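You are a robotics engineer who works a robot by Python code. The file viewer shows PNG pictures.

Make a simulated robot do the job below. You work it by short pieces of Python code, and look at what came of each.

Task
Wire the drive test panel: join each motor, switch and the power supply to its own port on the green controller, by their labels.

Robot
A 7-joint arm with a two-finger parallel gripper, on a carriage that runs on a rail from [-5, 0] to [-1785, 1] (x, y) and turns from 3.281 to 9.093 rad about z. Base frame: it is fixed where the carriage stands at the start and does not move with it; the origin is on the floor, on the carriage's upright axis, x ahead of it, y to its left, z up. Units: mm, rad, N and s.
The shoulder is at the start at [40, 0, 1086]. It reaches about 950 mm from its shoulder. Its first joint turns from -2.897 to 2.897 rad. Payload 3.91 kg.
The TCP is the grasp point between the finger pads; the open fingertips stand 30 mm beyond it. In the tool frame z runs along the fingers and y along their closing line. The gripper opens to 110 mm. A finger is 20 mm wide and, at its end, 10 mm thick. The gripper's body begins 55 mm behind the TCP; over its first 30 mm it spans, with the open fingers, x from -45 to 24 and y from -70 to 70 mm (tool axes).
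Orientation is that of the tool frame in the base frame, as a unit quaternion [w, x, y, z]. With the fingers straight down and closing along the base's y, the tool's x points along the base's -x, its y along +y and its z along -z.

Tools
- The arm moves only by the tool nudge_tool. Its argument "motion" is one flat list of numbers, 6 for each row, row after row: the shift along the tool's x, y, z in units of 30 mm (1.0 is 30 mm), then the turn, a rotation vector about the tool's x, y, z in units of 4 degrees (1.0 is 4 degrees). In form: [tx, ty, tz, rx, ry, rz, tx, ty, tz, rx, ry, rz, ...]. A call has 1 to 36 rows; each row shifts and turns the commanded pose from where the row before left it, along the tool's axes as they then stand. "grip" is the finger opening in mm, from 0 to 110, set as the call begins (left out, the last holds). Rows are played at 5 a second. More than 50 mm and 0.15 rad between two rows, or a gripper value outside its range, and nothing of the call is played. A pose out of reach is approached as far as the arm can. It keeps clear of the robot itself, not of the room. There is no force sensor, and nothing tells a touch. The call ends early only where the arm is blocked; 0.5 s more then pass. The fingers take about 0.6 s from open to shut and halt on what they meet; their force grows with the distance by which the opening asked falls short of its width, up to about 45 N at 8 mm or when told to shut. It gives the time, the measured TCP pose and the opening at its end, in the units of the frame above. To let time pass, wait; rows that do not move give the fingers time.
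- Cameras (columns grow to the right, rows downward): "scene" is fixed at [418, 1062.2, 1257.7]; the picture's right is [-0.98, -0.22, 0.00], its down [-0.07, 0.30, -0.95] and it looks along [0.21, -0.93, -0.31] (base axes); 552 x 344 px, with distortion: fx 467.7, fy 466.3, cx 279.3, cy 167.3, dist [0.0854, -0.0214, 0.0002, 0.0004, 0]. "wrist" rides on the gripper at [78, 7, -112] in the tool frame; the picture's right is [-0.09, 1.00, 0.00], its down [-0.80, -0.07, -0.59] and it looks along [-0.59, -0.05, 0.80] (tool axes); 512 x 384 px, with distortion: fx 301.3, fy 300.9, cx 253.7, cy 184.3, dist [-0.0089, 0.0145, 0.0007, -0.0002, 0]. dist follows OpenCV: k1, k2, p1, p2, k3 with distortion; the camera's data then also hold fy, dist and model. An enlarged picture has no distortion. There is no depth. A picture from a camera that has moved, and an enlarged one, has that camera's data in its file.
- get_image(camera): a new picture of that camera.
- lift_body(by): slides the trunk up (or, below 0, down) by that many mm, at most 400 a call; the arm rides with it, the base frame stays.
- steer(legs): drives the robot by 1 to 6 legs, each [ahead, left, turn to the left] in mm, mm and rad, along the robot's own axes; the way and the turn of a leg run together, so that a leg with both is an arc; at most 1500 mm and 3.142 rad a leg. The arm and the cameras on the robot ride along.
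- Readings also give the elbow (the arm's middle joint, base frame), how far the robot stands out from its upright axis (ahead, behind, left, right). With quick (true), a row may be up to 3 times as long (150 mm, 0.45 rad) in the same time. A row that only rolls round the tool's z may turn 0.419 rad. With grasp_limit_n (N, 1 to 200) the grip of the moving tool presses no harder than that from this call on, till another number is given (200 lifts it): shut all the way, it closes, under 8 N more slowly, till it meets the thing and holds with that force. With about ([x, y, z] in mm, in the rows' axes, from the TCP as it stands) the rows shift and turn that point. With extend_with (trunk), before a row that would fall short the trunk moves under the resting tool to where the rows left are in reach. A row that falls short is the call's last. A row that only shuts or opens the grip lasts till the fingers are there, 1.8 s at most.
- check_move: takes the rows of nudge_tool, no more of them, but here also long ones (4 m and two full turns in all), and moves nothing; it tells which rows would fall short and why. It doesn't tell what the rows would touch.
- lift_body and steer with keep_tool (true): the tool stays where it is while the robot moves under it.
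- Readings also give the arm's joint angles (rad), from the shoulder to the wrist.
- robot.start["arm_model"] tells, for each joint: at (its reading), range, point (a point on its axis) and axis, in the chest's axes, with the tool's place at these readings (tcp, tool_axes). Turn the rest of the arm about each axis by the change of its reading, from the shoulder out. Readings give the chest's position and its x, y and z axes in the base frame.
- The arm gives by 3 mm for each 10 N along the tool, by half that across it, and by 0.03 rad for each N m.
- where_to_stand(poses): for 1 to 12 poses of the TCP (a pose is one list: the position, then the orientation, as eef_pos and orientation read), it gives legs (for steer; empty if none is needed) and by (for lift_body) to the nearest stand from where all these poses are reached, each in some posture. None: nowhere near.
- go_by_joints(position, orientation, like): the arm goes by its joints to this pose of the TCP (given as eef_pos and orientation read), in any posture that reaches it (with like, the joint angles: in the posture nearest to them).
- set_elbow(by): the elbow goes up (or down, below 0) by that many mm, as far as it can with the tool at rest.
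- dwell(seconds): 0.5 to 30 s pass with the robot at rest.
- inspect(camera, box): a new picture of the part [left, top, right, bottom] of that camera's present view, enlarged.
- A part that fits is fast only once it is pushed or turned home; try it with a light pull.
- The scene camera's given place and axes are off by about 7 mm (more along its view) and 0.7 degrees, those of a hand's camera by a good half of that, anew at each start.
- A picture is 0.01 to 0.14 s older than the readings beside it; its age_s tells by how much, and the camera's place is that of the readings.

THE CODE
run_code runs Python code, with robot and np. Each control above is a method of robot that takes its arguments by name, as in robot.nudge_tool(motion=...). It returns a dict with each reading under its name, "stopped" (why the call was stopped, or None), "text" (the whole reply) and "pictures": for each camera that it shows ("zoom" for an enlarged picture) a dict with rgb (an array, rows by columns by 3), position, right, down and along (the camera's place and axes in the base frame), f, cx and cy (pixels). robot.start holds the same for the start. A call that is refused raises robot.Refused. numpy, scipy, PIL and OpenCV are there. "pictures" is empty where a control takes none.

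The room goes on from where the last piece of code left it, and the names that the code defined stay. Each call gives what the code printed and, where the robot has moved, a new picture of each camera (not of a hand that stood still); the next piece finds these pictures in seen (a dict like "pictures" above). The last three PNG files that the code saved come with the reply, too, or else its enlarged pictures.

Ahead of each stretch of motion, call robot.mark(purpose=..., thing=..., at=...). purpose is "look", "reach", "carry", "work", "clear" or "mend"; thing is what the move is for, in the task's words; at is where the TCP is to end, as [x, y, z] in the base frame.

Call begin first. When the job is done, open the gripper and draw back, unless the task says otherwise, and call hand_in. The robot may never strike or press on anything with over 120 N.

Request:
begin()

```text
The code runs in /workdir/runs/start0.
time: 0.0
eef_pos: [269.0, -358.9, 1159.3]
orientation: [0.0, 0.0, 1.0, 0.0]
finger_gap: 109.9
joint angles: [0.382, 0.129, -0.677, 1.843, 0.087, 1.199, -1.087]
elbow: [106.2, -52.9, 1460.3]
trunk travel left (down, up): [-531.0, 59.0]
robot x, y, heading: [0.7, -1.1, -0.003]
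stands out: [321.0, 1995.0, 243.0, 429.0]
chest position: [-0.3, 0.1, 1085.7]
chest axes: [[1.0, 0.0, 0.0], [0.0, 1.0, 0.0], [0.0, 0.0, 1.0]]
at 0 s; pictures: scene, wrist
```

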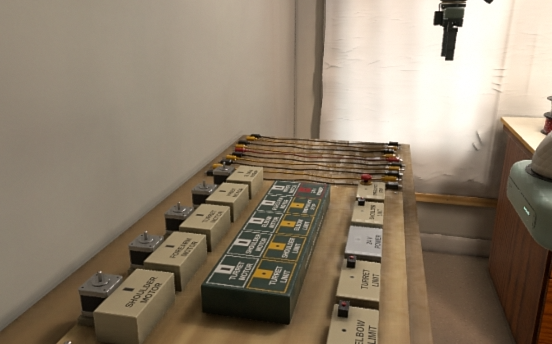

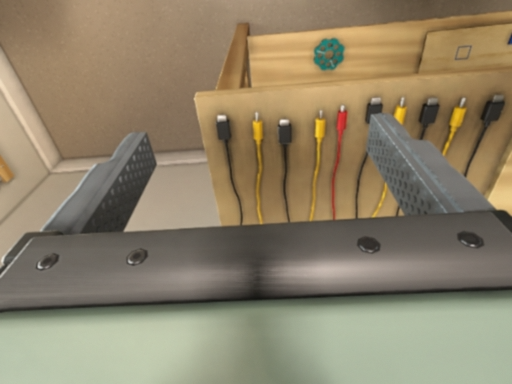

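```python
print(robot.start.keys())
print(robot.start['text'])
print(robot.start['arm_model'])
for k,v in robot.start['pictures'].items():
    print(k,{a:b for a,b in v.items() if a!='rgb'})
from PIL import Image
r=robot.inspect(camera='scene',box=[180,120,420,270])
print({a:b for a,b in r['pictures']['zoom'].items() if a!='rgb'}, r['pictures']['zoom']['rgb'].shape)
r=robot.inspect(camera='scene',box=[40,200,280,344])
r=robot.inspect(camera='scene',box=[200,200,440,344])
```

```text
dict_keys(['stopped', 'text', 'time', 'eef_pos', 'orientation', 'finger_gap', 'joint angles', 'elbow', 'trunk travel left (down, up)', 'robot x, y, heading', 'stands out', 'chest position', 'chest axes', 'pictures', 'arm_model'])
time: 0.0
eef_pos: [269.0, -358.9, 1159.3]
orientation: [0.0, 0.0, 1.0, 0.0]
finger_gap: 109.9
joint angles: [0.382, 0.129, -0.677, 1.843, 0.087, 1.199, -1.087]
elbow: [106.2, -52.9, 1460.3]
trunk travel left (down, up): [-531.0, 59.0]
robot x, y, heading: [0.7, -1.1, -0.003]
stands out: [321.0, 1995.0, 243.0, 429.0]
chest position: [-0.3, 0.1, 1085.7]
chest axes: [[1.0, 0.0, 0.0], [0.0, 1.0, 0.0], [0.0, 0.0, 1.0]]
{'at': [0.3824, 0.13003, -0.67771, 1.84307, 0.08727, 1.19834, -1.08769], 'range': [[-2.86234, 2.86234], [-1.46608, 2.05949], [-2.56563, 2.56563], [0.03491, 2.56563], [-2.86234, 2.86234], [-2.00713, 2.00713], [-3.00197, 3.00197]], 'point': [[40.0, 0.0, -160.0], [40.0, 0.0, 0.0], [53.7, -5.5, 113.0], [104.0, -51.3, 373.0], [163.1, -156.9, 366.1], [269.0, -358.8, 277.1], [269.0, -358.8, 207.1]], 'axis': [[0.0, 0.0, -1.0], [0.3731, 0.9278, 0.0], [0.1203, -0.0484, 0.9916], [0.8674, 0.4908, -0.0813], [0.4327, -0.8249, -0.3639], [0.8856, 0.4645, -0.0001], [0.0, -0.0001, -1.0]], 'slides': [False, False, False, False, False, False, False], 'tcp': [269.0, -358.8, 72.1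], 'tool_axes': [[-1.0, 0.0001, 0.0], [0.0001, 1.0, -0.0001], [0.0, -0.0001, -1.0]]}
scene {'position': array([ 418. , 1062.2, 1257.7]), 'right': array([-0.9762, -0.2167,  0.    ]), 'down': array([-0.0662,  0.2983, -0.9522]), 'along': array([ 0.2064, -0.9295, -0.3056]), 'f': 467.7, 'cx': 279.3, 'cy': 167.3, 'fy': 466.3, 'dist': array([ 0.0854, -0.0214,  0.0002,  0.0004,  0.    ]), 'model': 'radial', 'age_s': 0.067}
wrist {'position': array([ 190.9, -350.3, 1270.2]), 'right': array([0.0882, 0.9961, 0.0013]), 'down': array([ 0.8002, -0.0716,  0.5954]), 'along': array([ 0.5932, -0.0514, -0.8034]), 'f': 301.3, 'cx': 253.7, 'cy': 184.3, 'fy': 300.9, 'dist': array([-0.0089,  0.0145,  0.0007, -0.0002,  0.    ]), 'model': 'radial', 'age_s': 0.039}
{'position': array([ 418. , 1062.2, 1257.7]), 'right': array([-0.9762, -0.2167,  0.    ]), 'down': array([-0.0662,  0.2983, -0.9522]), 'along': array([ 0.2064, -0.9295, -0.3056]), 'f': 1081.4, 'cx': 228.9, 'cy': 109.4, 'age_s': 0.067} (347, 552, 3)
at 0 s; pictures: 002_zoom.png, 003_zoom.png, 004_zoom.png
```

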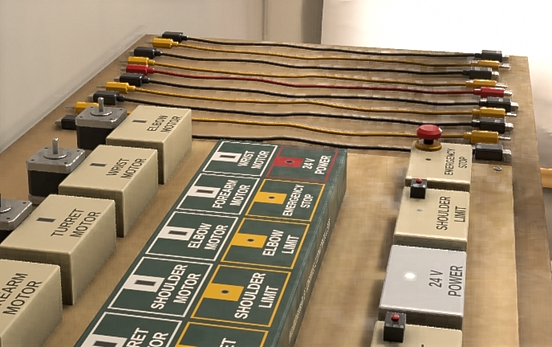

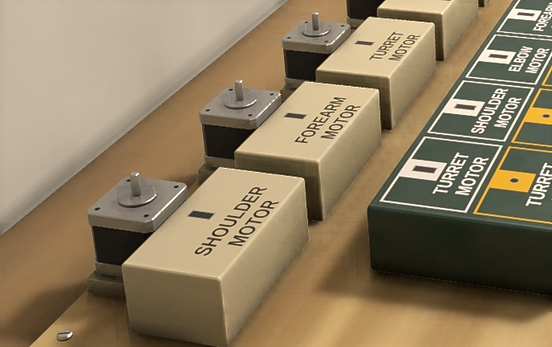

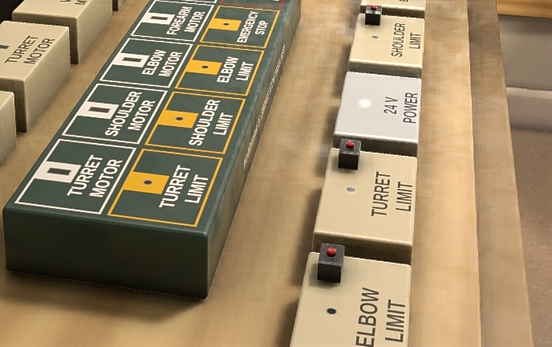

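```python
def zoom(cam,box,name=None,scale=1):
    r=robot.inspect(camera=cam,box=box)
    z=r['pictures']['zoom']
    if name:
        im=Image.fromarray(z['rgb'])
        if scale!=1: im=im.resize((int(im.width*scale),int(im.height*scale)),Image.LANCZOS)
        im.save(name)
    return z
z1=zoom('wrist',[200,85,360,185],'a.png',2)
z2=zoom('wrist',[350,70,510,170],'b.png',2)
z3=zoom('scene',[200,125,290,185],'c.png',2)
```

```text
at 0 s; pictures: a.png, b.png, c.png
```

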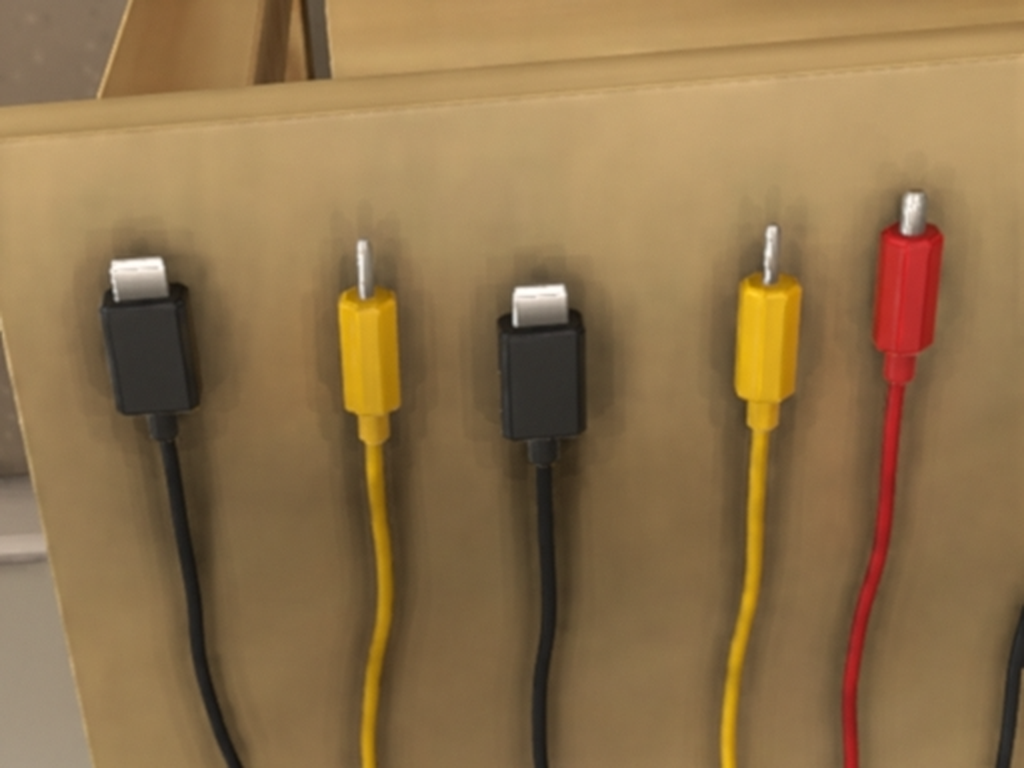

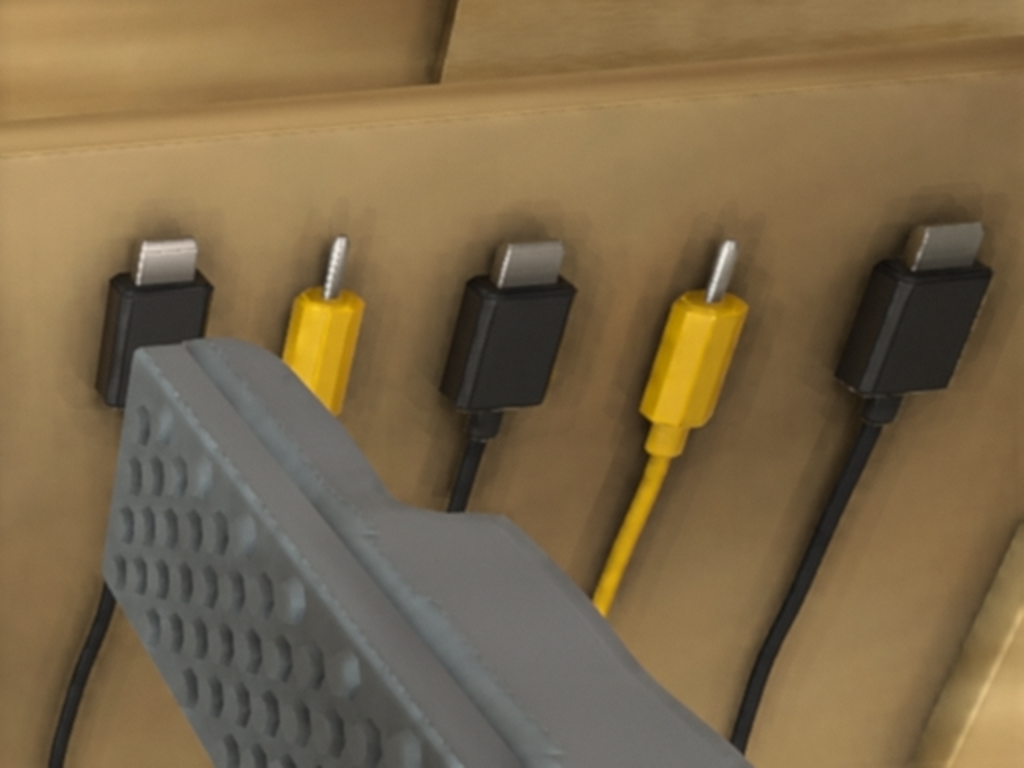

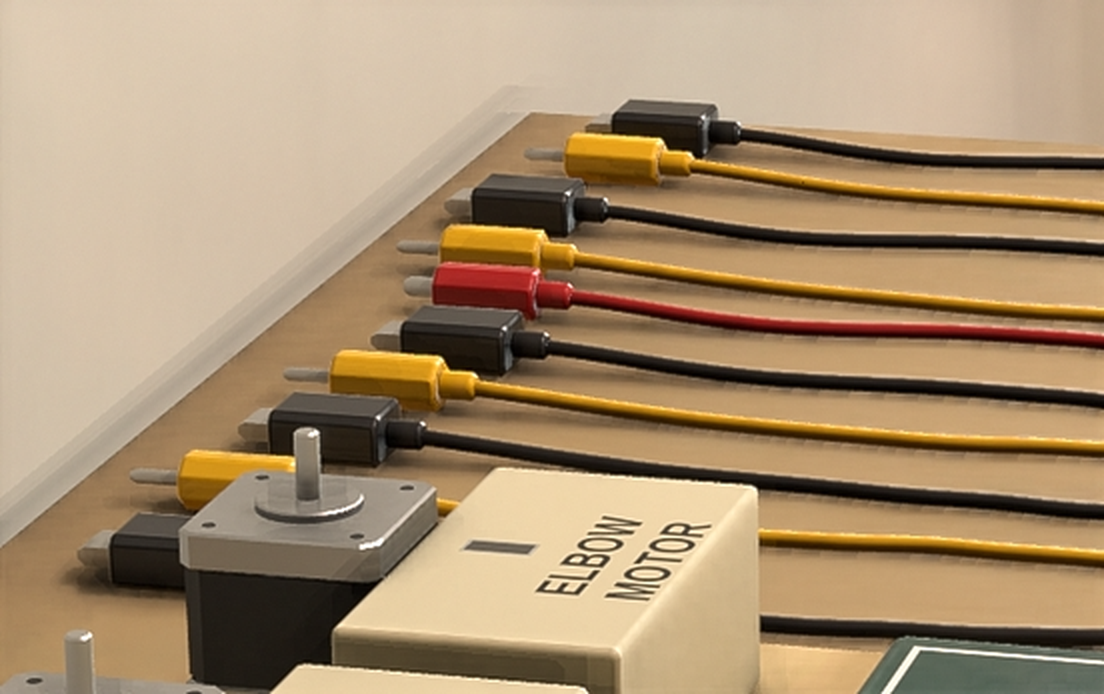

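```python
z4=zoom('scene',[340,135,430,195],'a.png',2)
z5=zoom('scene',[240,175,335,235],'b.png',2)
z6=zoom('scene',[200,230,310,300],'c.png',2)
```

```text
at 0 s; pictures: a.png, b.png, c.png
```

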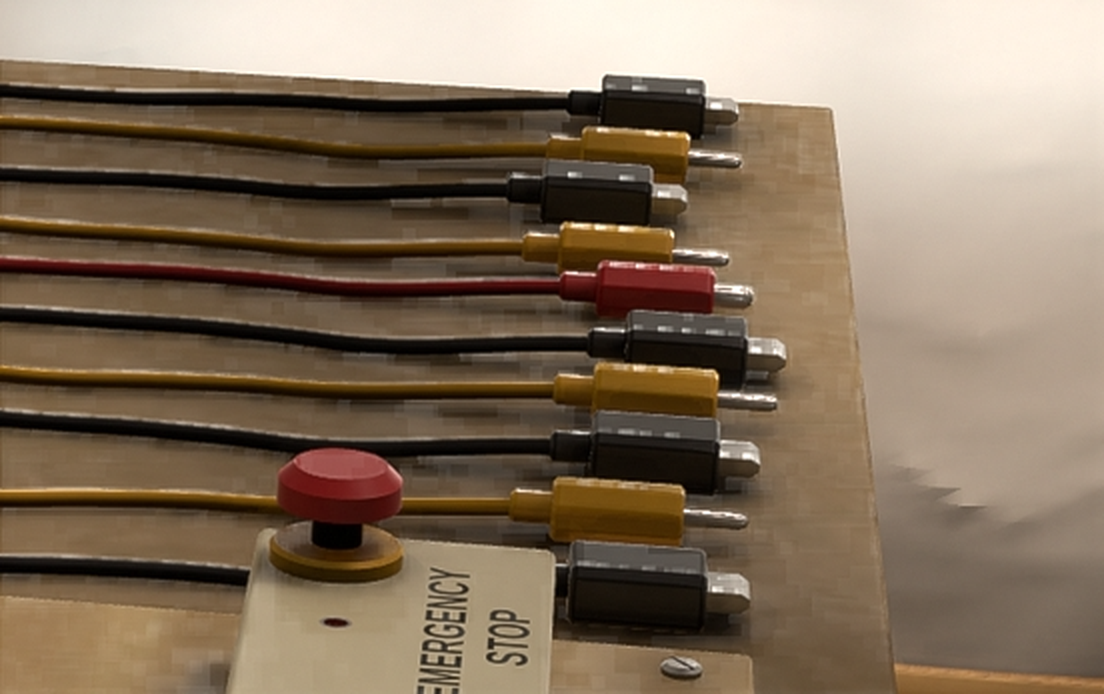

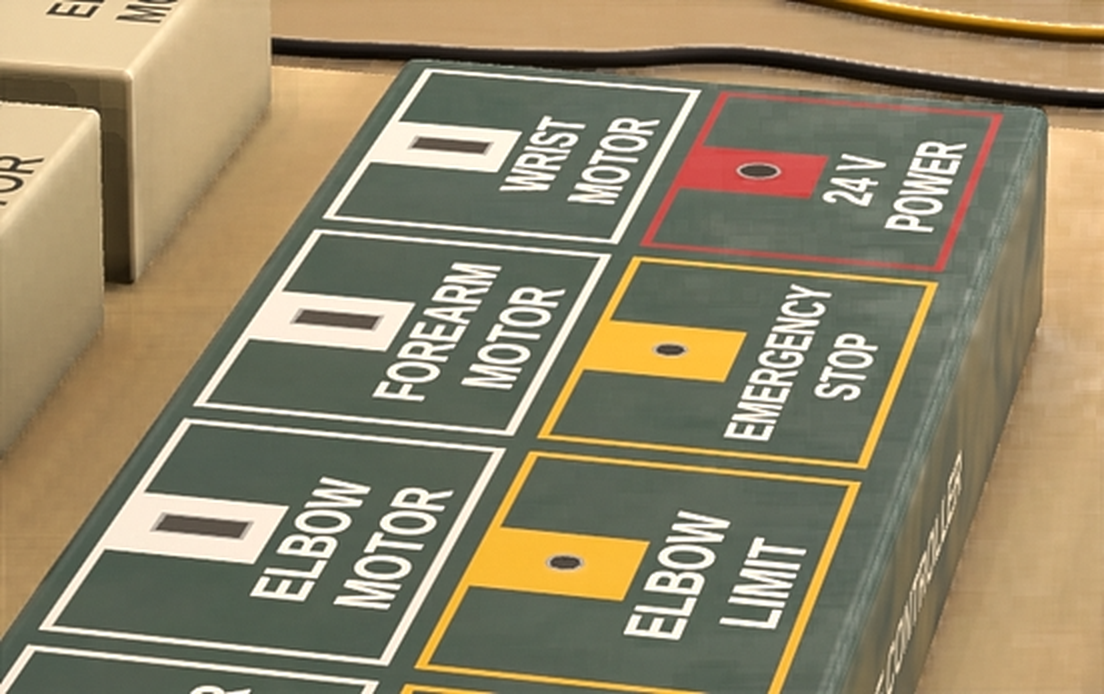

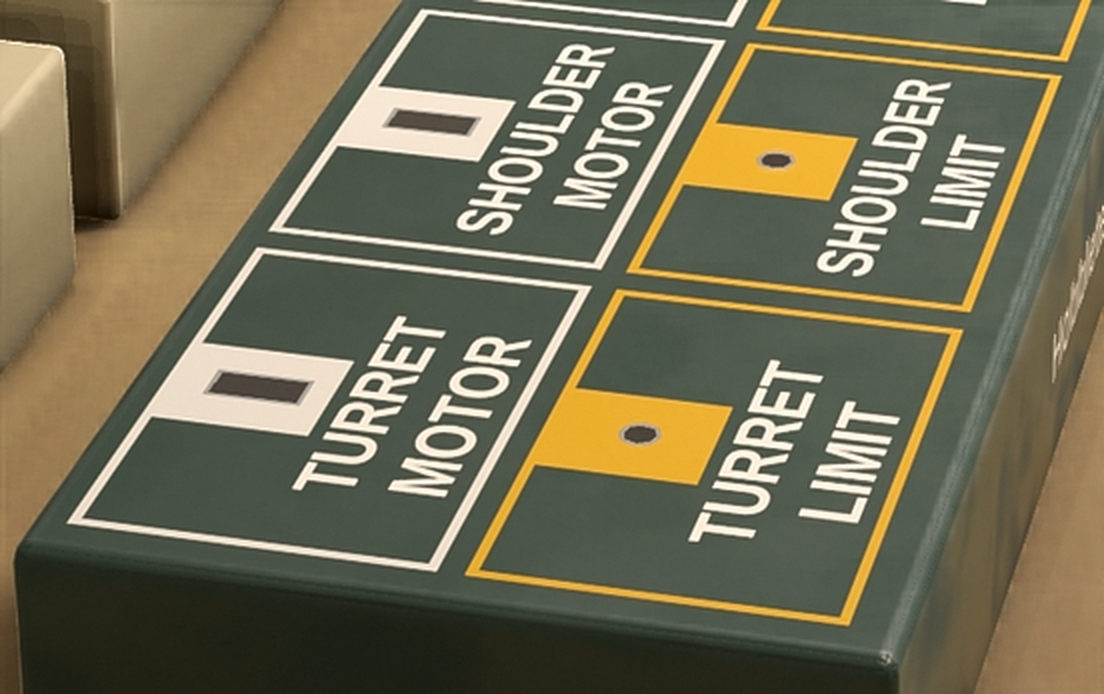

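```python
import cv2
from scipy.spatial.transform import Rotation as Rot
np.set_printoptions(precision=2,suppress=True,linewidth=160)
def camR(c): 
    M=np.array([c['right'],c['down'],c['along']],float).T
    U,_,Vt=np.linalg.svd(M); return U@Vt
def ray(c,u,v):
    if 'dist' in c:
        K=np.array([[c['f'],0,c['cx']],[0,c.get('fy',c['f']),c['cy']],[0,0,1]])
        x,y=cv2.undistortPoints(np.array([[[u,v]]],float),K,np.array(c['dist']))[0,0]
    else:
        x=(u-c['cx'])/c['f']; y=(v-c['cy'])/c['f']
    d=camR(c)@np.array([x,y,1.]); return np.array(c['position'],float),d/np.linalg.norm(d)
def proj(c,P):
    P=np.atleast_2d(P); q=(P-c['position'])@camR(c)
    x=q[:,0]/q[:,2]; y=q[:,1]/q[:,2]
    if 'dist' in c:
        k1,k2,p1,p2,k3=c['dist']; r2=x*x+y*y; s=1+k1*r2+k2*r2**2+k3*r2**3
        x,y=x*s+2*p1*x*y+p2*(r2+2*x*x), y*s+p1*(r2+2*y*y)+2*p2*x*y
    return np.c_[c['f']*x+c['cx'],c.get('fy',c['f'])*y+c['cy']]
def tri(rays):
    A=np.zeros((3,3));b=np.zeros(3)
    for o,d in rays:
        M=np.eye(3)-np.outer(d,d);A+=M;b+=M@o
    p=np.linalg.solve(A,b)
    return p,[np.linalg.norm(np.cross(p-o,d)) for o,d in rays]
def onz(r,z):
    o,d=r; return o+d*(z-o[2])/d[2]
def r2(c,u,v,s=2): return ray(c,(u+.5)/s-.5,(v+.5)/s-.5)
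for z in (z1,z2,z3,z4,z5,z6): print(z['f'],z['cx'],z['cy'],z['rgb'].shape,z['along'])
pairs=[((z1,363,241),(z3,525,154)),((z1,772,227),(z3,398,247)),((z1,914,193),(z3,404,286)),((z2,341,237),(z3,284,375)),((z2,728,242),(z3,131,476))]
for a,b in pairs:
    print(tri([r2(*a),r2(*b)]))
```

```text
962.6 171.6 350.1 (384, 512, 3) [ 0.59 -0.05 -0.8 ]
965.7 -309.1 398.8 (384, 512, 3) [ 0.59 -0.05 -0.8 ]
2694.6 472.8 244.0 (347, 552, 3) [ 0.21 -0.93 -0.31]
2698.3 -329.6 186.7 (347, 552, 3) [ 0.21 -0.93 -0.31]
2698.3 228.6 -44.5 (347, 552, 3) [ 0.21 -0.93 -0.31]
2332.4 396.5 -312.4 (347, 552, 3) [ 0.21 -0.93 -0.31]
(array([ 627.12, -323.9 ,  814.98]), [np.float64(226.43755924510887), np.float64(226.43755924510904)])
(array([ 630.4, -201.9,  813.5]), [np.float64(222.97909073472934), np.float64(222.97909073472945)])
(array([ 619.26, -162.64,  815.77]), [np.float64(219.84178550671456), np.float64(219.84178550671467)])
(array([611.6 , -51.24, 821.46]), [np.float64(220.8932468230917), np.float64(220.89324682309163)])
(array([614.38,  60.85, 826.28]), [np.float64(215.44558011003252), np.float64(215.44558011003232)])
at 0 s; pictures: none, as the robot has not moved
```

```python
pairs=[((z1,363,241),(z4,742,161)),((z1,772,227),(z4,728,258)),((z1,914,193),(z4,753,296)),((z2,341,237),(z4,777,402)),((z2,728,242),(z4,748,520))]
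for a,b in pairs:
    print(tri([r2(*a),r2(*b)]))
sc=robot.start['pictures']['scene']
```

```text
(array([ 356.55, -360.13,  876.43]), [np.float64(2.02334811540721), np.float64(2.0233481154070523)])
(array([ 361.9 , -271.98,  874.89]), [np.float64(1.979981373166177), np.float64(1.9799813731662363)])
(array([ 356.84, -241.94,  874.35]), [np.float64(2.2435364201287666), np.float64(2.243536420128715)])
(array([ 353.34, -161.46,  872.93]), [np.float64(2.103861771424145), np.float64(2.1038617714241226)])
(array([361.96, -79.13, 871.8 ]), [np.float64(2.303098152593438), np.float64(2.3030981525933485)])
at 0 s; pictures: none, as the robot has not moved
```

```python
Z=874
def P(c,u,v,z=Z): return onz(r2(c,u,v),z)
print('black near', P(z1,540,287),P(z1,541,325),P(z1,500,320,Z+4),P(z1,584,318,Z+4),P(z1,505,436,Z+4),P(z1,586,432,Z+4),P(z1,541,465),P(z1,514,305),P(z1,567,305))
print('yellow near', P(z1,363,241),P(z1,366,297),P(z1,339,310),P(z1,397,308),P(z1,373,412),P(z1,375,445),P(z1,357,270),P(z1,372,270))
print('red near', P(z1,914,193),P(z1,912,235),P(z1,880,245),P(z1,943,245),P(z1,903,350),P(z1,900,385),P(z1,902,215),P(z1,925,215))
print('far tips')
for u,v in [(588,125),(525,154),(445,205),(398,247),(404,286),(371,340),(284,375),(240,430),(131,476),(78,553)]: print(P(z3,u,v))
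print('near tips')
for u,v in [(738,112),(742,161),(687,199),(728,258),(753,296),(787,354),(777,402),(760,458),(748,520),(749,594)]: print(P(z4,u,v))
# controller height by vertical edges
for z in (900,910,920): print(z,P(z6,15,548,z),P(z6,895,665,z),P(z5,410,62,z),P(z5,1045,108,z))
print(onz(ray(sc,202,311),872),onz(ray(sc,289,323),872))
```

```text
black near [ 373.95 -322.42  874.  ] [ 383.11 -322.45  874.  ] [ 379.16 -331.74  878.  ] [ 380.33 -313.22  878.  ] [ 408.26 -331.75  878.  ] [ 408.87 -313.16  878.  ] [ 418.92 -323.43  874.  ] [ 377.74 -328.3   874.  ] [ 378.78 -316.56  874.  ]
yellow near [ 359.76 -360.5   874.  ] [ 372.91 -360.92  874.  ] [ 375.48 -367.16  874.  ] [ 376.15 -354.26  874.  ] [ 401.52 -361.63  874.  ] [ 410.15 -361.85  874.  ] [ 366.36 -362.37  874.  ] [ 366.65 -359.09  874.  ]
red near [ 359.4  -241.96  874.  ] [ 368.97 -241.56  874.  ] [ 370.68 -248.31  874.  ] [ 371.9  -234.62  874.  ] [ 396.52 -241.2   874.  ] [ 405.33 -241.15  874.  ] [ 364.17 -244.11  874.  ] [ 364.61 -239.16  874.  ]
far tips
[ 856.32 -424.65  874.  ]
[ 864.42 -387.3   874.  ]
[ 869.5  -327.11  874.  ]
[ 868.43 -281.75  874.  ]
[ 854.69 -244.69  874.  ]
[ 847.08 -194.13  874.  ]
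[ 858.39 -159.62  874.  ]
[ 853.37 -113.15  874.  ]
[865.97 -72.89 874.  ]
[857.22 -16.44 874.  ]
near tips
[ 354.28 -417.29  874.  ]
[ 354.44 -365.92  874.  ]
[ 369.24 -325.05  874.  ]
[ 360.06 -272.23  874.  ]
[ 354.83 -240.13  874.  ]
[ 348.26 -193.67  874.  ]
[ 351.67 -155.64  874.  ]
[ 356.57 -113.57  874.  ]
[360.23 -70.22 874.  ]
[361.21 -22.78 874.  ]
900 [649.52 524.93 900.  ] [522.93 526.48 900.  ] [647.57  72.13 900.  ] [520.73  71.62 900.  ]
910 [643.04 539.95 910.  ] [519.99 541.46 910.  ] [641.15  99.81 910.  ] [517.86  99.31 910.  ]
920 [636.57 554.97 920.  ] [517.06 556.44 920.  ] [634.73 127.49 920.  ] [514.99 127.   920.  ]
[641.86 542.61 872.  ] [520.21 543.05 872.  ]
at 0 s; pictures: none, as the robot has not moved
```

```python
print(robot.start['eef_pos'],robot.start['orientation'],robot.start['joint angles'])
z7=zoom('scene',[410,0,510,65],'a.png',2)
z8=zoom('scene',[320,165,410,260],'b.png',2)
z9=zoom('scene',[150,160,270,250],'c.png',2)
```

```text
[269.0, -358.9, 1159.3] [0.0, 0.0, 1.0, 0.0] [0.382, 0.129, -0.677, 1.843, 0.087, 1.199, -1.087]
at 0 s; pictures: a.png, b.png, c.png
```

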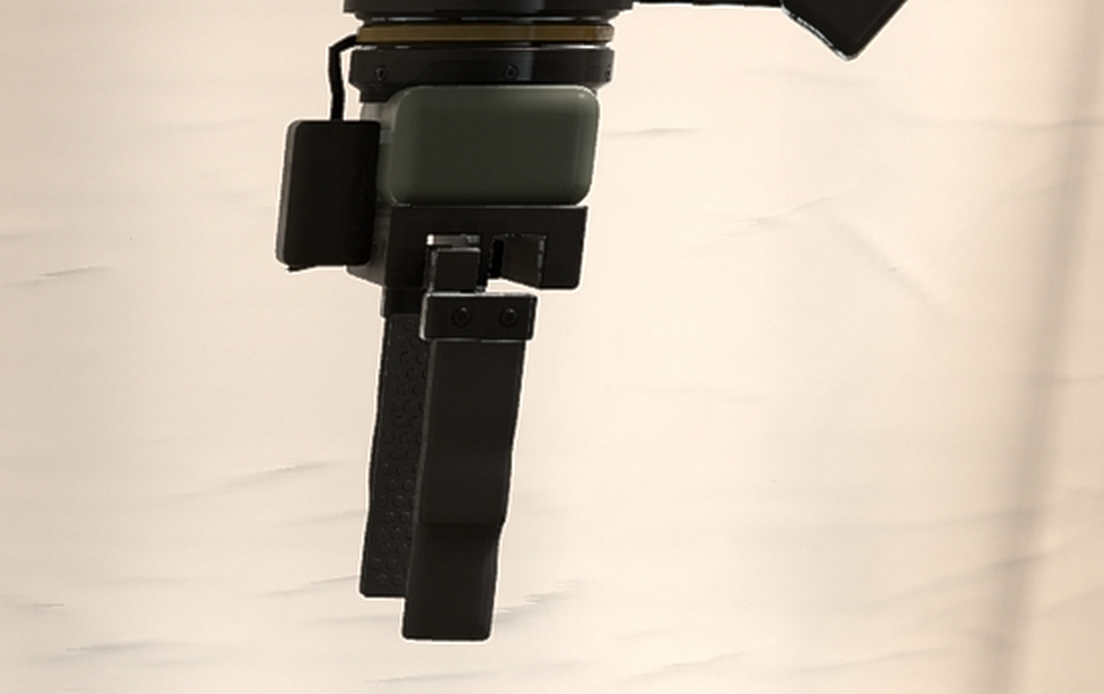

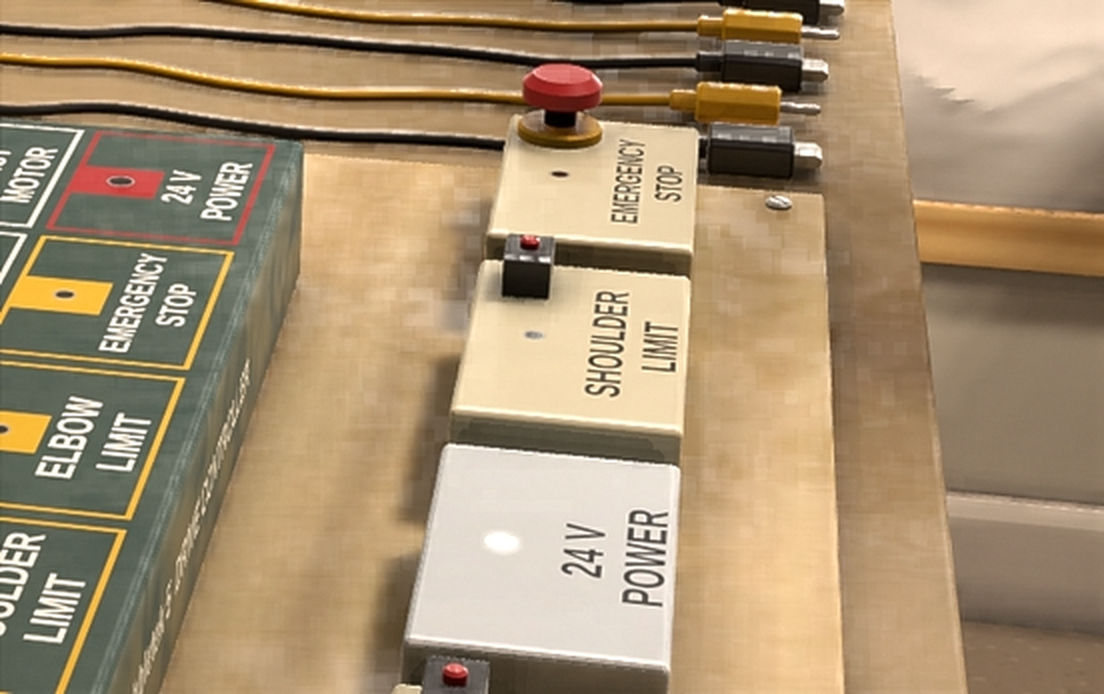

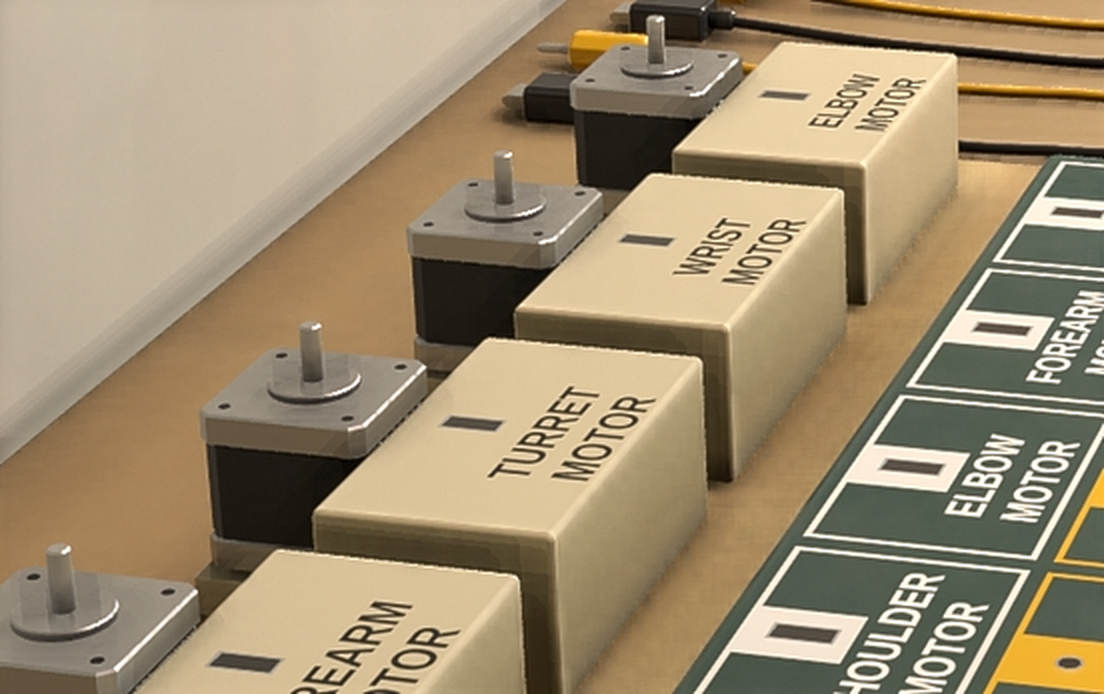

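```python
def ortho(cams,x0,x1,y0,y1,z,s=2,grid=50):
    # picture: right = -y, up = +x
    xs=np.arange(x1,x0,-1/s); ys=np.arange(y1,y0,-1/s)
    X,Y=np.meshgrid(xs,ys,indexing='ij')
    Pn=np.c_[X.ravel(),Y.ravel(),np.full(X.size,z)]
    out=np.zeros(X.shape+(3,),np.uint8)
    for c in cams:
        uv=proj(c,Pn).astype(np.float32); h,w=c['rgb'].shape[:2]
        dep=(Pn-c['position'])@camR(c)[:,2]
        m=((uv[:,0]>=0)&(uv[:,0]<w-1)&(uv[:,1]>=0)&(uv[:,1]<h-1)&(dep>0)).reshape(X.shape)
        im=cv2.remap(np.ascontiguousarray(c['rgb']),uv[:,0].reshape(X.shape),uv[:,1].reshape(X.shape),cv2.INTER_CUBIC)
        out[m]=im[m]
    if grid:
        for x in np.arange(np.ceil(x0/grid)*grid,x1,grid):
            r=int(round((x1-x)*s)); cv2.line(out,(0,r),(12,r),(0,255,255),1); cv2.putText(out,'%d'%x,(14,r+4),0,0.4,(0,255,255),1)
        for y in np.arange(np.ceil(y0/grid)*grid,y1,grid):
            c_=int(round((y1-y)*s)); cv2.line(out,(c_,0),(c_,12),(0,255,255),1); cv2.putText(out,'%d'%y,(c_-12,24),0,0.4,(0,255,255),1)
    return out
tiles=[]
for l in range(40,420,80):
    for t in range(120,330,50):
        tiles.append(zoom('scene',[l,t,l+92,min(t+58,344)]))
tiles0=tiles
Image.fromarray(ortho([sc]+tiles,330,880,0,680,911,1.8)).save('a.png')
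Image.fromarray(ortho([sc]+tiles,280,950,-500,150,870,1.6)).save('b.png')
```

```text
at 0 s; pictures: a.png, b.png
```

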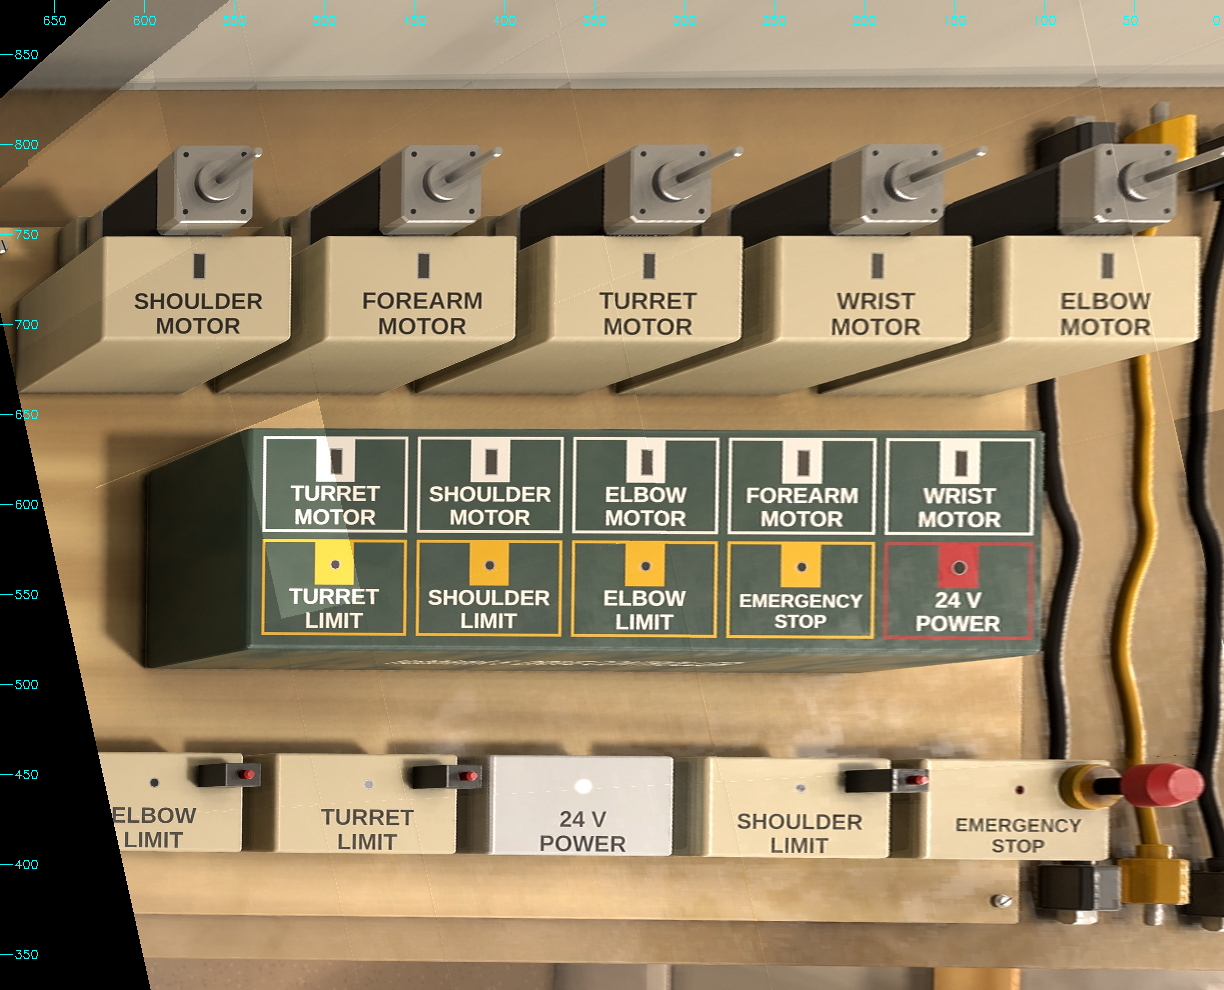

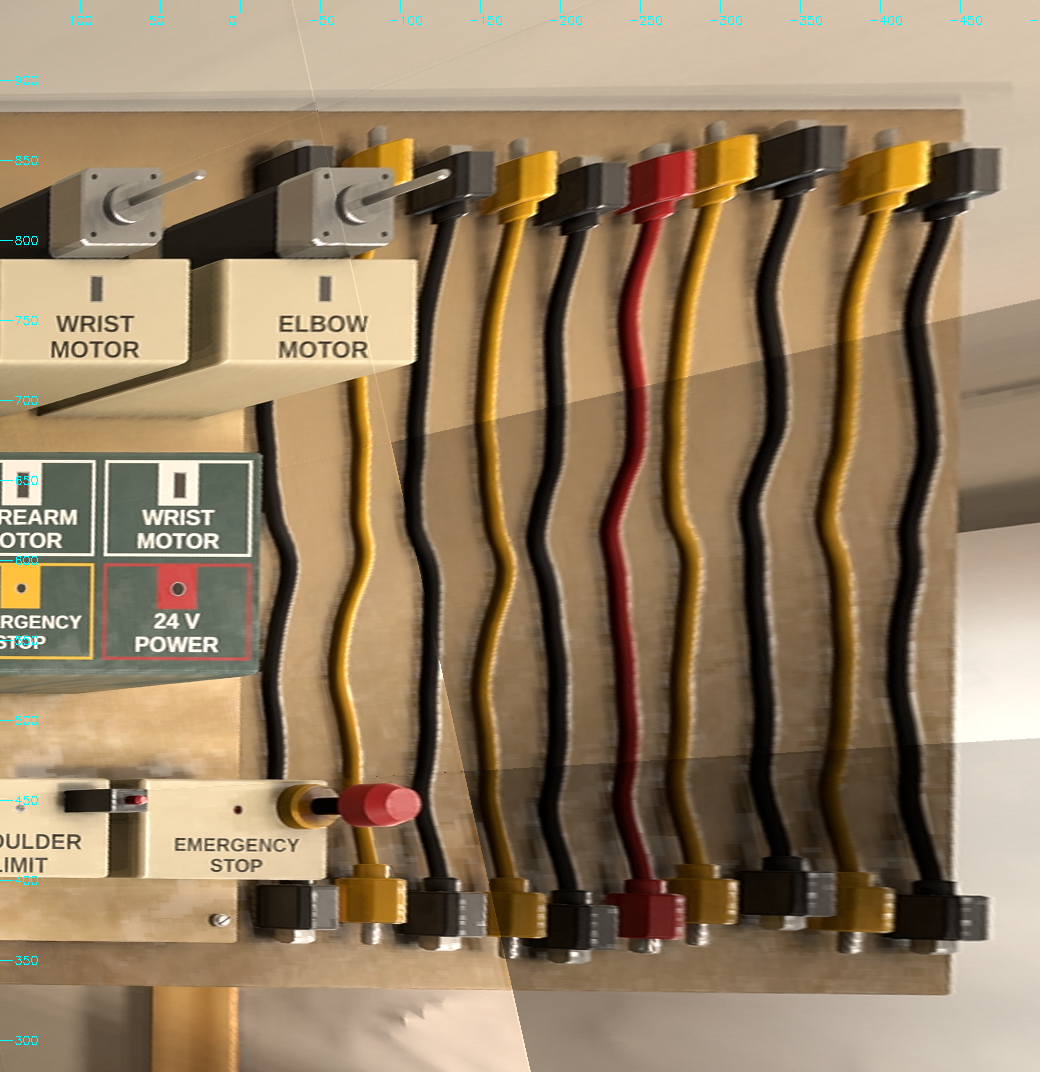

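```python
wr0=robot.start['pictures']['wrist']
fa=zoom('wrist',[90,120,175,184],'a.png',2)
fb=zoom('wrist',[345,100,430,164],'b.png',2)
def quat(R): 
    q=Rot.from_matrix(R).as_quat(); return [q[3],q[0],q[1],q[2]]
def Rq(q): return Rot.from_quat([q[1],q[2],q[3],q[0]]).as_matrix()
def toolR(a,n,th,opt='A'):
    a=np.array(a,float);n=np.array(n,float);a/=np.linalg.norm(a);n=n-a*(a@n);n/=np.linalg.norm(n);t=np.radians(th)
    z=np.cos(t)*a-np.sin(t)*n; x=np.sin(t)*a+np.cos(t)*n
    if opt=='B': x=-x
    return np.c_[x,np.cross(z,x),z]
def tcp_from_tip(c,R): return np.array(c,float)-30*R[:,2]
D=[0,0,-1]
for name,s,n,th,opt in [('S -x',(733,570,930),(-1,0,0),60,'B'),('S -x',(733,570,930),(-1,0,0),68,'B'),('S -x',(733,570,930),(-1,0,0),80,'B'),('S -y',(733,570,930),(0,-1,0),70,'B'),('F -y',(733,445,930),(0,-1,0),55,'B'),('F -y',(733,445,930),(0,-1,0),68,'B'),('F -x',(733,445,930),(-1,0,0),38,'A'),('T -y',(733,320,930),(0,-1,0),38,'A')]:
    R=toolR(D,n,th,opt)
    r=robot.where_to_stand(poses=[list(tcp_from_tip(s,R))+quat(R)])
    print(name,th,r['text'])
```

```text
S -x 60 legs: None
by: None
S -x 68 legs: None
by: None
S -x 80 legs: None
by: None
S -y 70 legs: None
by: None
F -y 55 legs: None
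by: None
F -y 68 legs: None
by: None
F -x 38 legs: [[0.0, 0.0, 0.262]]
by: 0.0
T -y 38 legs: None
by: None
at 0 s; pictures: scene, wrist, a.png, b.png
```

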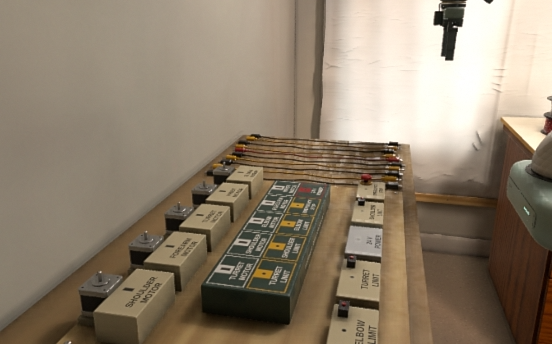

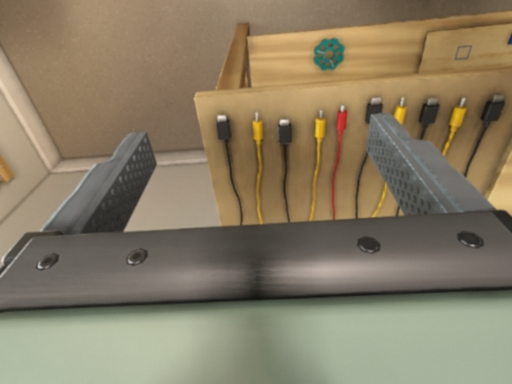

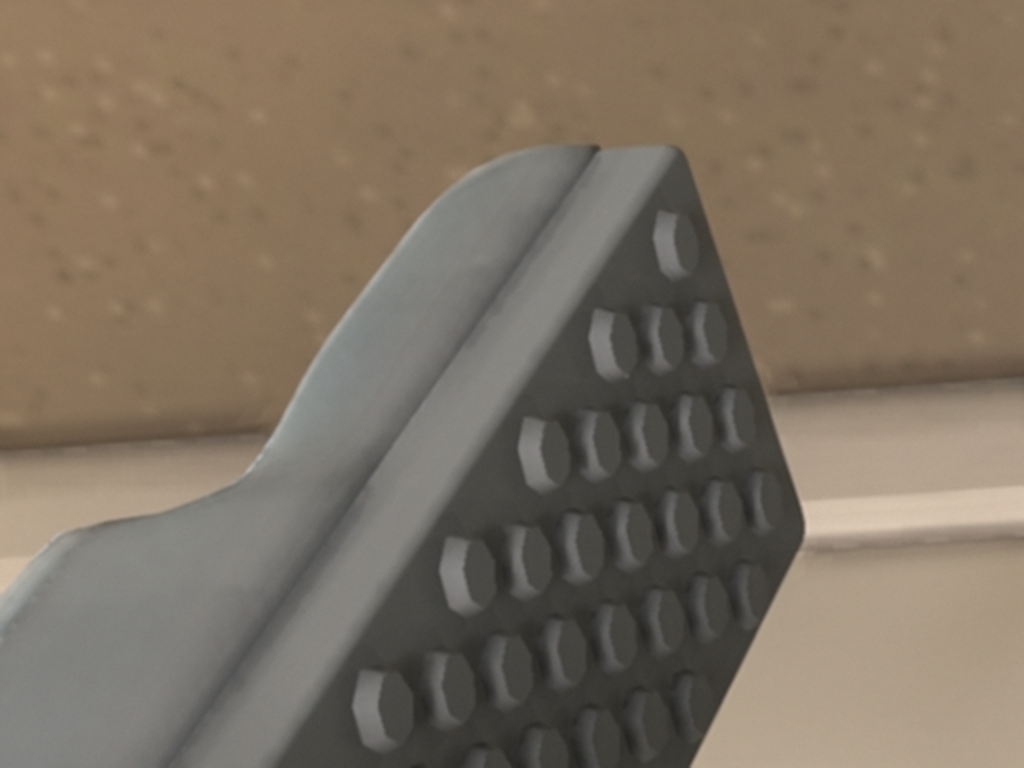

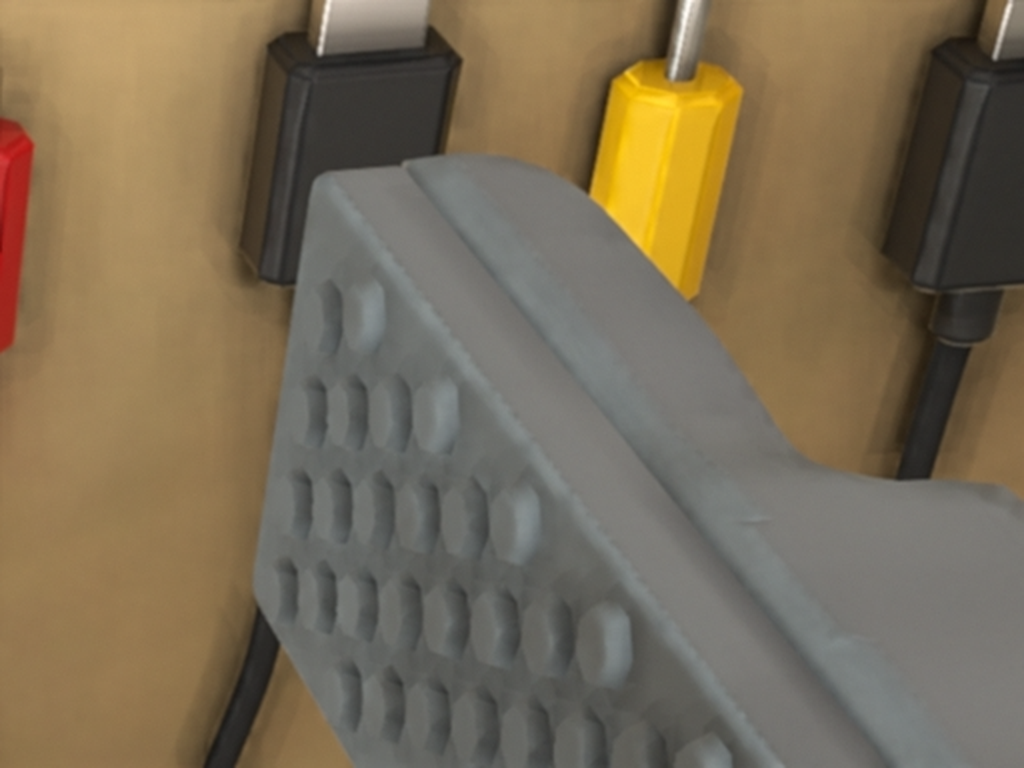

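```python
AM=robot.start['arm_model']
q0=np.array(AM['at']);QR=np.array(AM['range']);PT=np.array(AM['point'],float);AX=np.array(AM['axis'],float);AX/=np.linalg.norm(AX,axis=1)[:,None]
TCP0=np.array(AM['tcp']);TR0=np.array(AM['tool_axes']).T
def rv(v): return cv2.Rodrigues(np.asarray(v,float))[0]
def lg(R): return Rot.from_matrix(R).as_rotvec()
def Rz(a): return rv([0,0,a])
def fk(q,base=(0,0,1085.7,0)):
    R=Rz(base[3]);t=np.array(base[:3],float);ps=[];ax=[]
    for i in range(7):
        ps.append(R@PT[i]+t);ax.append(R@AX[i])
        Ri=rv(AX[i]*(q[i]-q0[i])); t=t+R@(PT[i]-Ri@PT[i]); R=R@Ri
    return R@TCP0+t,R@TR0,np.array(ps),np.array(ax)
for e in (0.035,0.1,0.2,0.3,0.4,0.5,0.6,0.8):
    q=q0.copy();q[3]=e;p,R,ps,ax=fk(q);print(e,np.linalg.norm(ps[5]-ps[1]))
def rows_between(p0,R0,p1,R1,n):
    rows=[];w=lg(R0.T@R1);p,R=p0,R0
    for i in range(1,n+1):
        pn=p0+(p1-p0)*i/n;Rn=R0@rv(w*i/n)
        rows+=list(R.T@(pn-p)/30)+list(np.degrees(lg(R.T@Rn))/4);p,R=pn,Rn
    return [float(x) for x in rows]
p0=np.array(robot.start['eef_pos']);R0=Rq(robot.start['orientation'])
for name,s,n,th,opt in [('S -x',(733,570,930),(-1,0,0),80,'B'),('S -x',(733,570,930),(-1,0,0),80,'A'),('F -y',(733,445,930),(0,-1,0),68,'B'),('F -x',(733,445,930),(-1,0,0),38,'A'),('T -y',(733,320,930),(0,-1,0),38,'A'),('W -y',(733,193,930),(0,-1,0),38,'A')]:
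    R=toolR(D,n,th,opt)
    r=robot.check_move(motion=rows_between(p0,R0,tcp_from_tip(s,R),R,30))
    print(name,th,r['text'])
```

```text
0.035 741.1702862855866
0.1 742.8170421832473
0.2 743.8193480071674
0.3 742.9638382132376
0.4 740.2526557910761
0.5 735.6925921978852
0.6 729.2950708003947
0.8 711.0563295077928
S -x 80 every row is in reach
S -x 80 every row is in reach
F -y 68 every row is in reach
F -x 38 every row is in reach
T -y 38 every row is in reach
W -y 38 every row is in reach
at 0 s; pictures: scene, wrist
```

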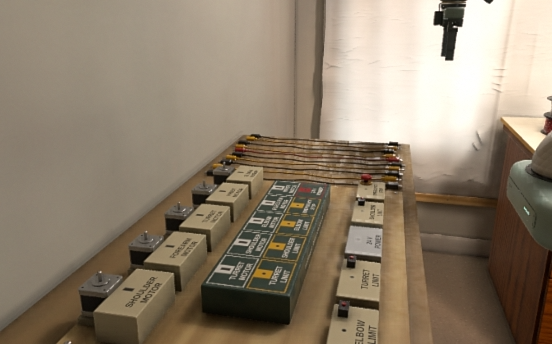

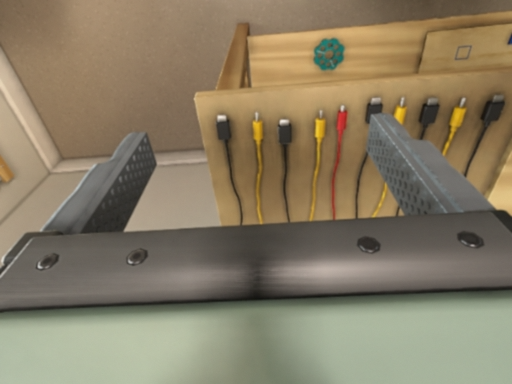

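```python
for th in (74,68,62,56,50):
    R=toolR(D,(-1,0,0),th,'B');s=np.array((733,570,930.))
    w=s-235*R[:,2]
    r=robot.check_move(motion=rows_between(p0,R0,tcp_from_tip(s,R),R,30))
    print(th,np.hypot(w[0]-40,w[1]),w,r['text'])
Rc_nom=R0.T@camR(wr0); print(Rc_nom*100)
tc_nom=np.array([78,7,-112.])
def camtool(z,Rc,tc):
    c=dict(z);c['position']=tc;c['right'],c['down'],c['along']=Rc.T;return c
for z,pts,obs in [(fa,[[10,-55,30],[-10,-55,30]],[(682,143),(808,540)]),(fb,[[10,55,30],[-10,55,30]],[(315,172),(251,594)])]:
    print(proj(camtool(z,Rc_nom,tc_nom),np.array(pts,float))*2+.5,obs,z['f'])
```

```text
74 736.9434721001669 [507.1  570.   994.77] every row is in reach
68 742.0452930690301 [ 515.11  570.   1018.03] every row is in reach
62 748.7438504435311 [ 525.51  570.   1040.33] would fall short: row 30 (row 30: the arm is stretched; short by 9.0 mm and 0.017 rad; no clear posture reaches the last pose from here; with extend_with the robot looks for a place from which the rows are in reach)
56 757.0201429313452 [ 538.18  570.   1061.41] would fall short: row 30 (row 30: the arm is stretched; short by 19.0 mm and 0.052 rad; no clear posture reaches the last pose from here; with extend_with the robot looks for a place from which the rows are in reach)
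50 766.8428944298472 [ 552.98  570.   1081.06] would fall short: row 30 (row 30: the arm is stretched; short by 30.0 mm and 0.087 rad; no clear posture reaches the last pose from here; with extend_with the robot looks for a place from which the rows are in reach)
[[ -8.82 -80.02 -59.32]
 [ 99.61  -7.16  -5.14]
 [ -0.13 -59.54  80.34]]
[[684.23 185.17]
 [811.2  566.37]] [(682, 143), (808, 540)] 1800.7
[[181.15 216.2 ]
 [127.88 625.67]] [(315, 172), (251, 594)] 1800.7
at 0 s; pictures: scene, wrist
```

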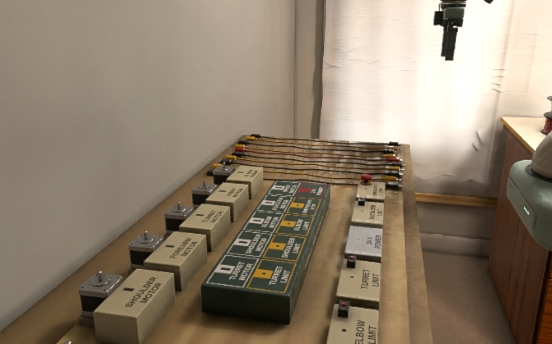

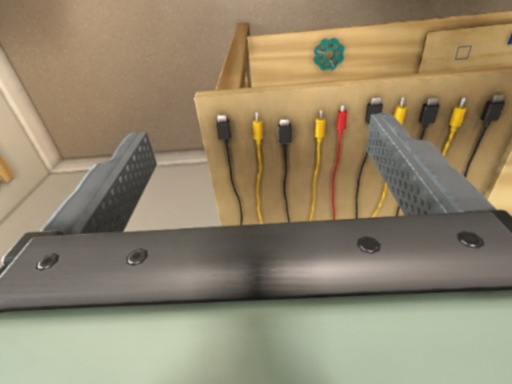

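```python
zb=zoom('scene',[380,100,552,300],'a.png',2)
for az in (0.8,1.0,1.3):
    n=(-np.cos(az),-np.sin(az),0);R=toolR(D,n,38,'A');s=np.array((880*np.cos(az),880*np.sin(az),930))
    print(az,robot.where_to_stand(poses=[list(tcp_from_tip(s,R))+quat(R)])['text'])
```

```text
0.8 legs: [[0.0, 0.0, 0.262]]
by: 0.0
1.0 legs: [[0.0, 0.0, 0.524]]
by: 0.0
1.3 legs: [[0.0, 0.0, 1.047]]
by: 0.0
at 0 s; pictures: scene, wrist, a.png
```

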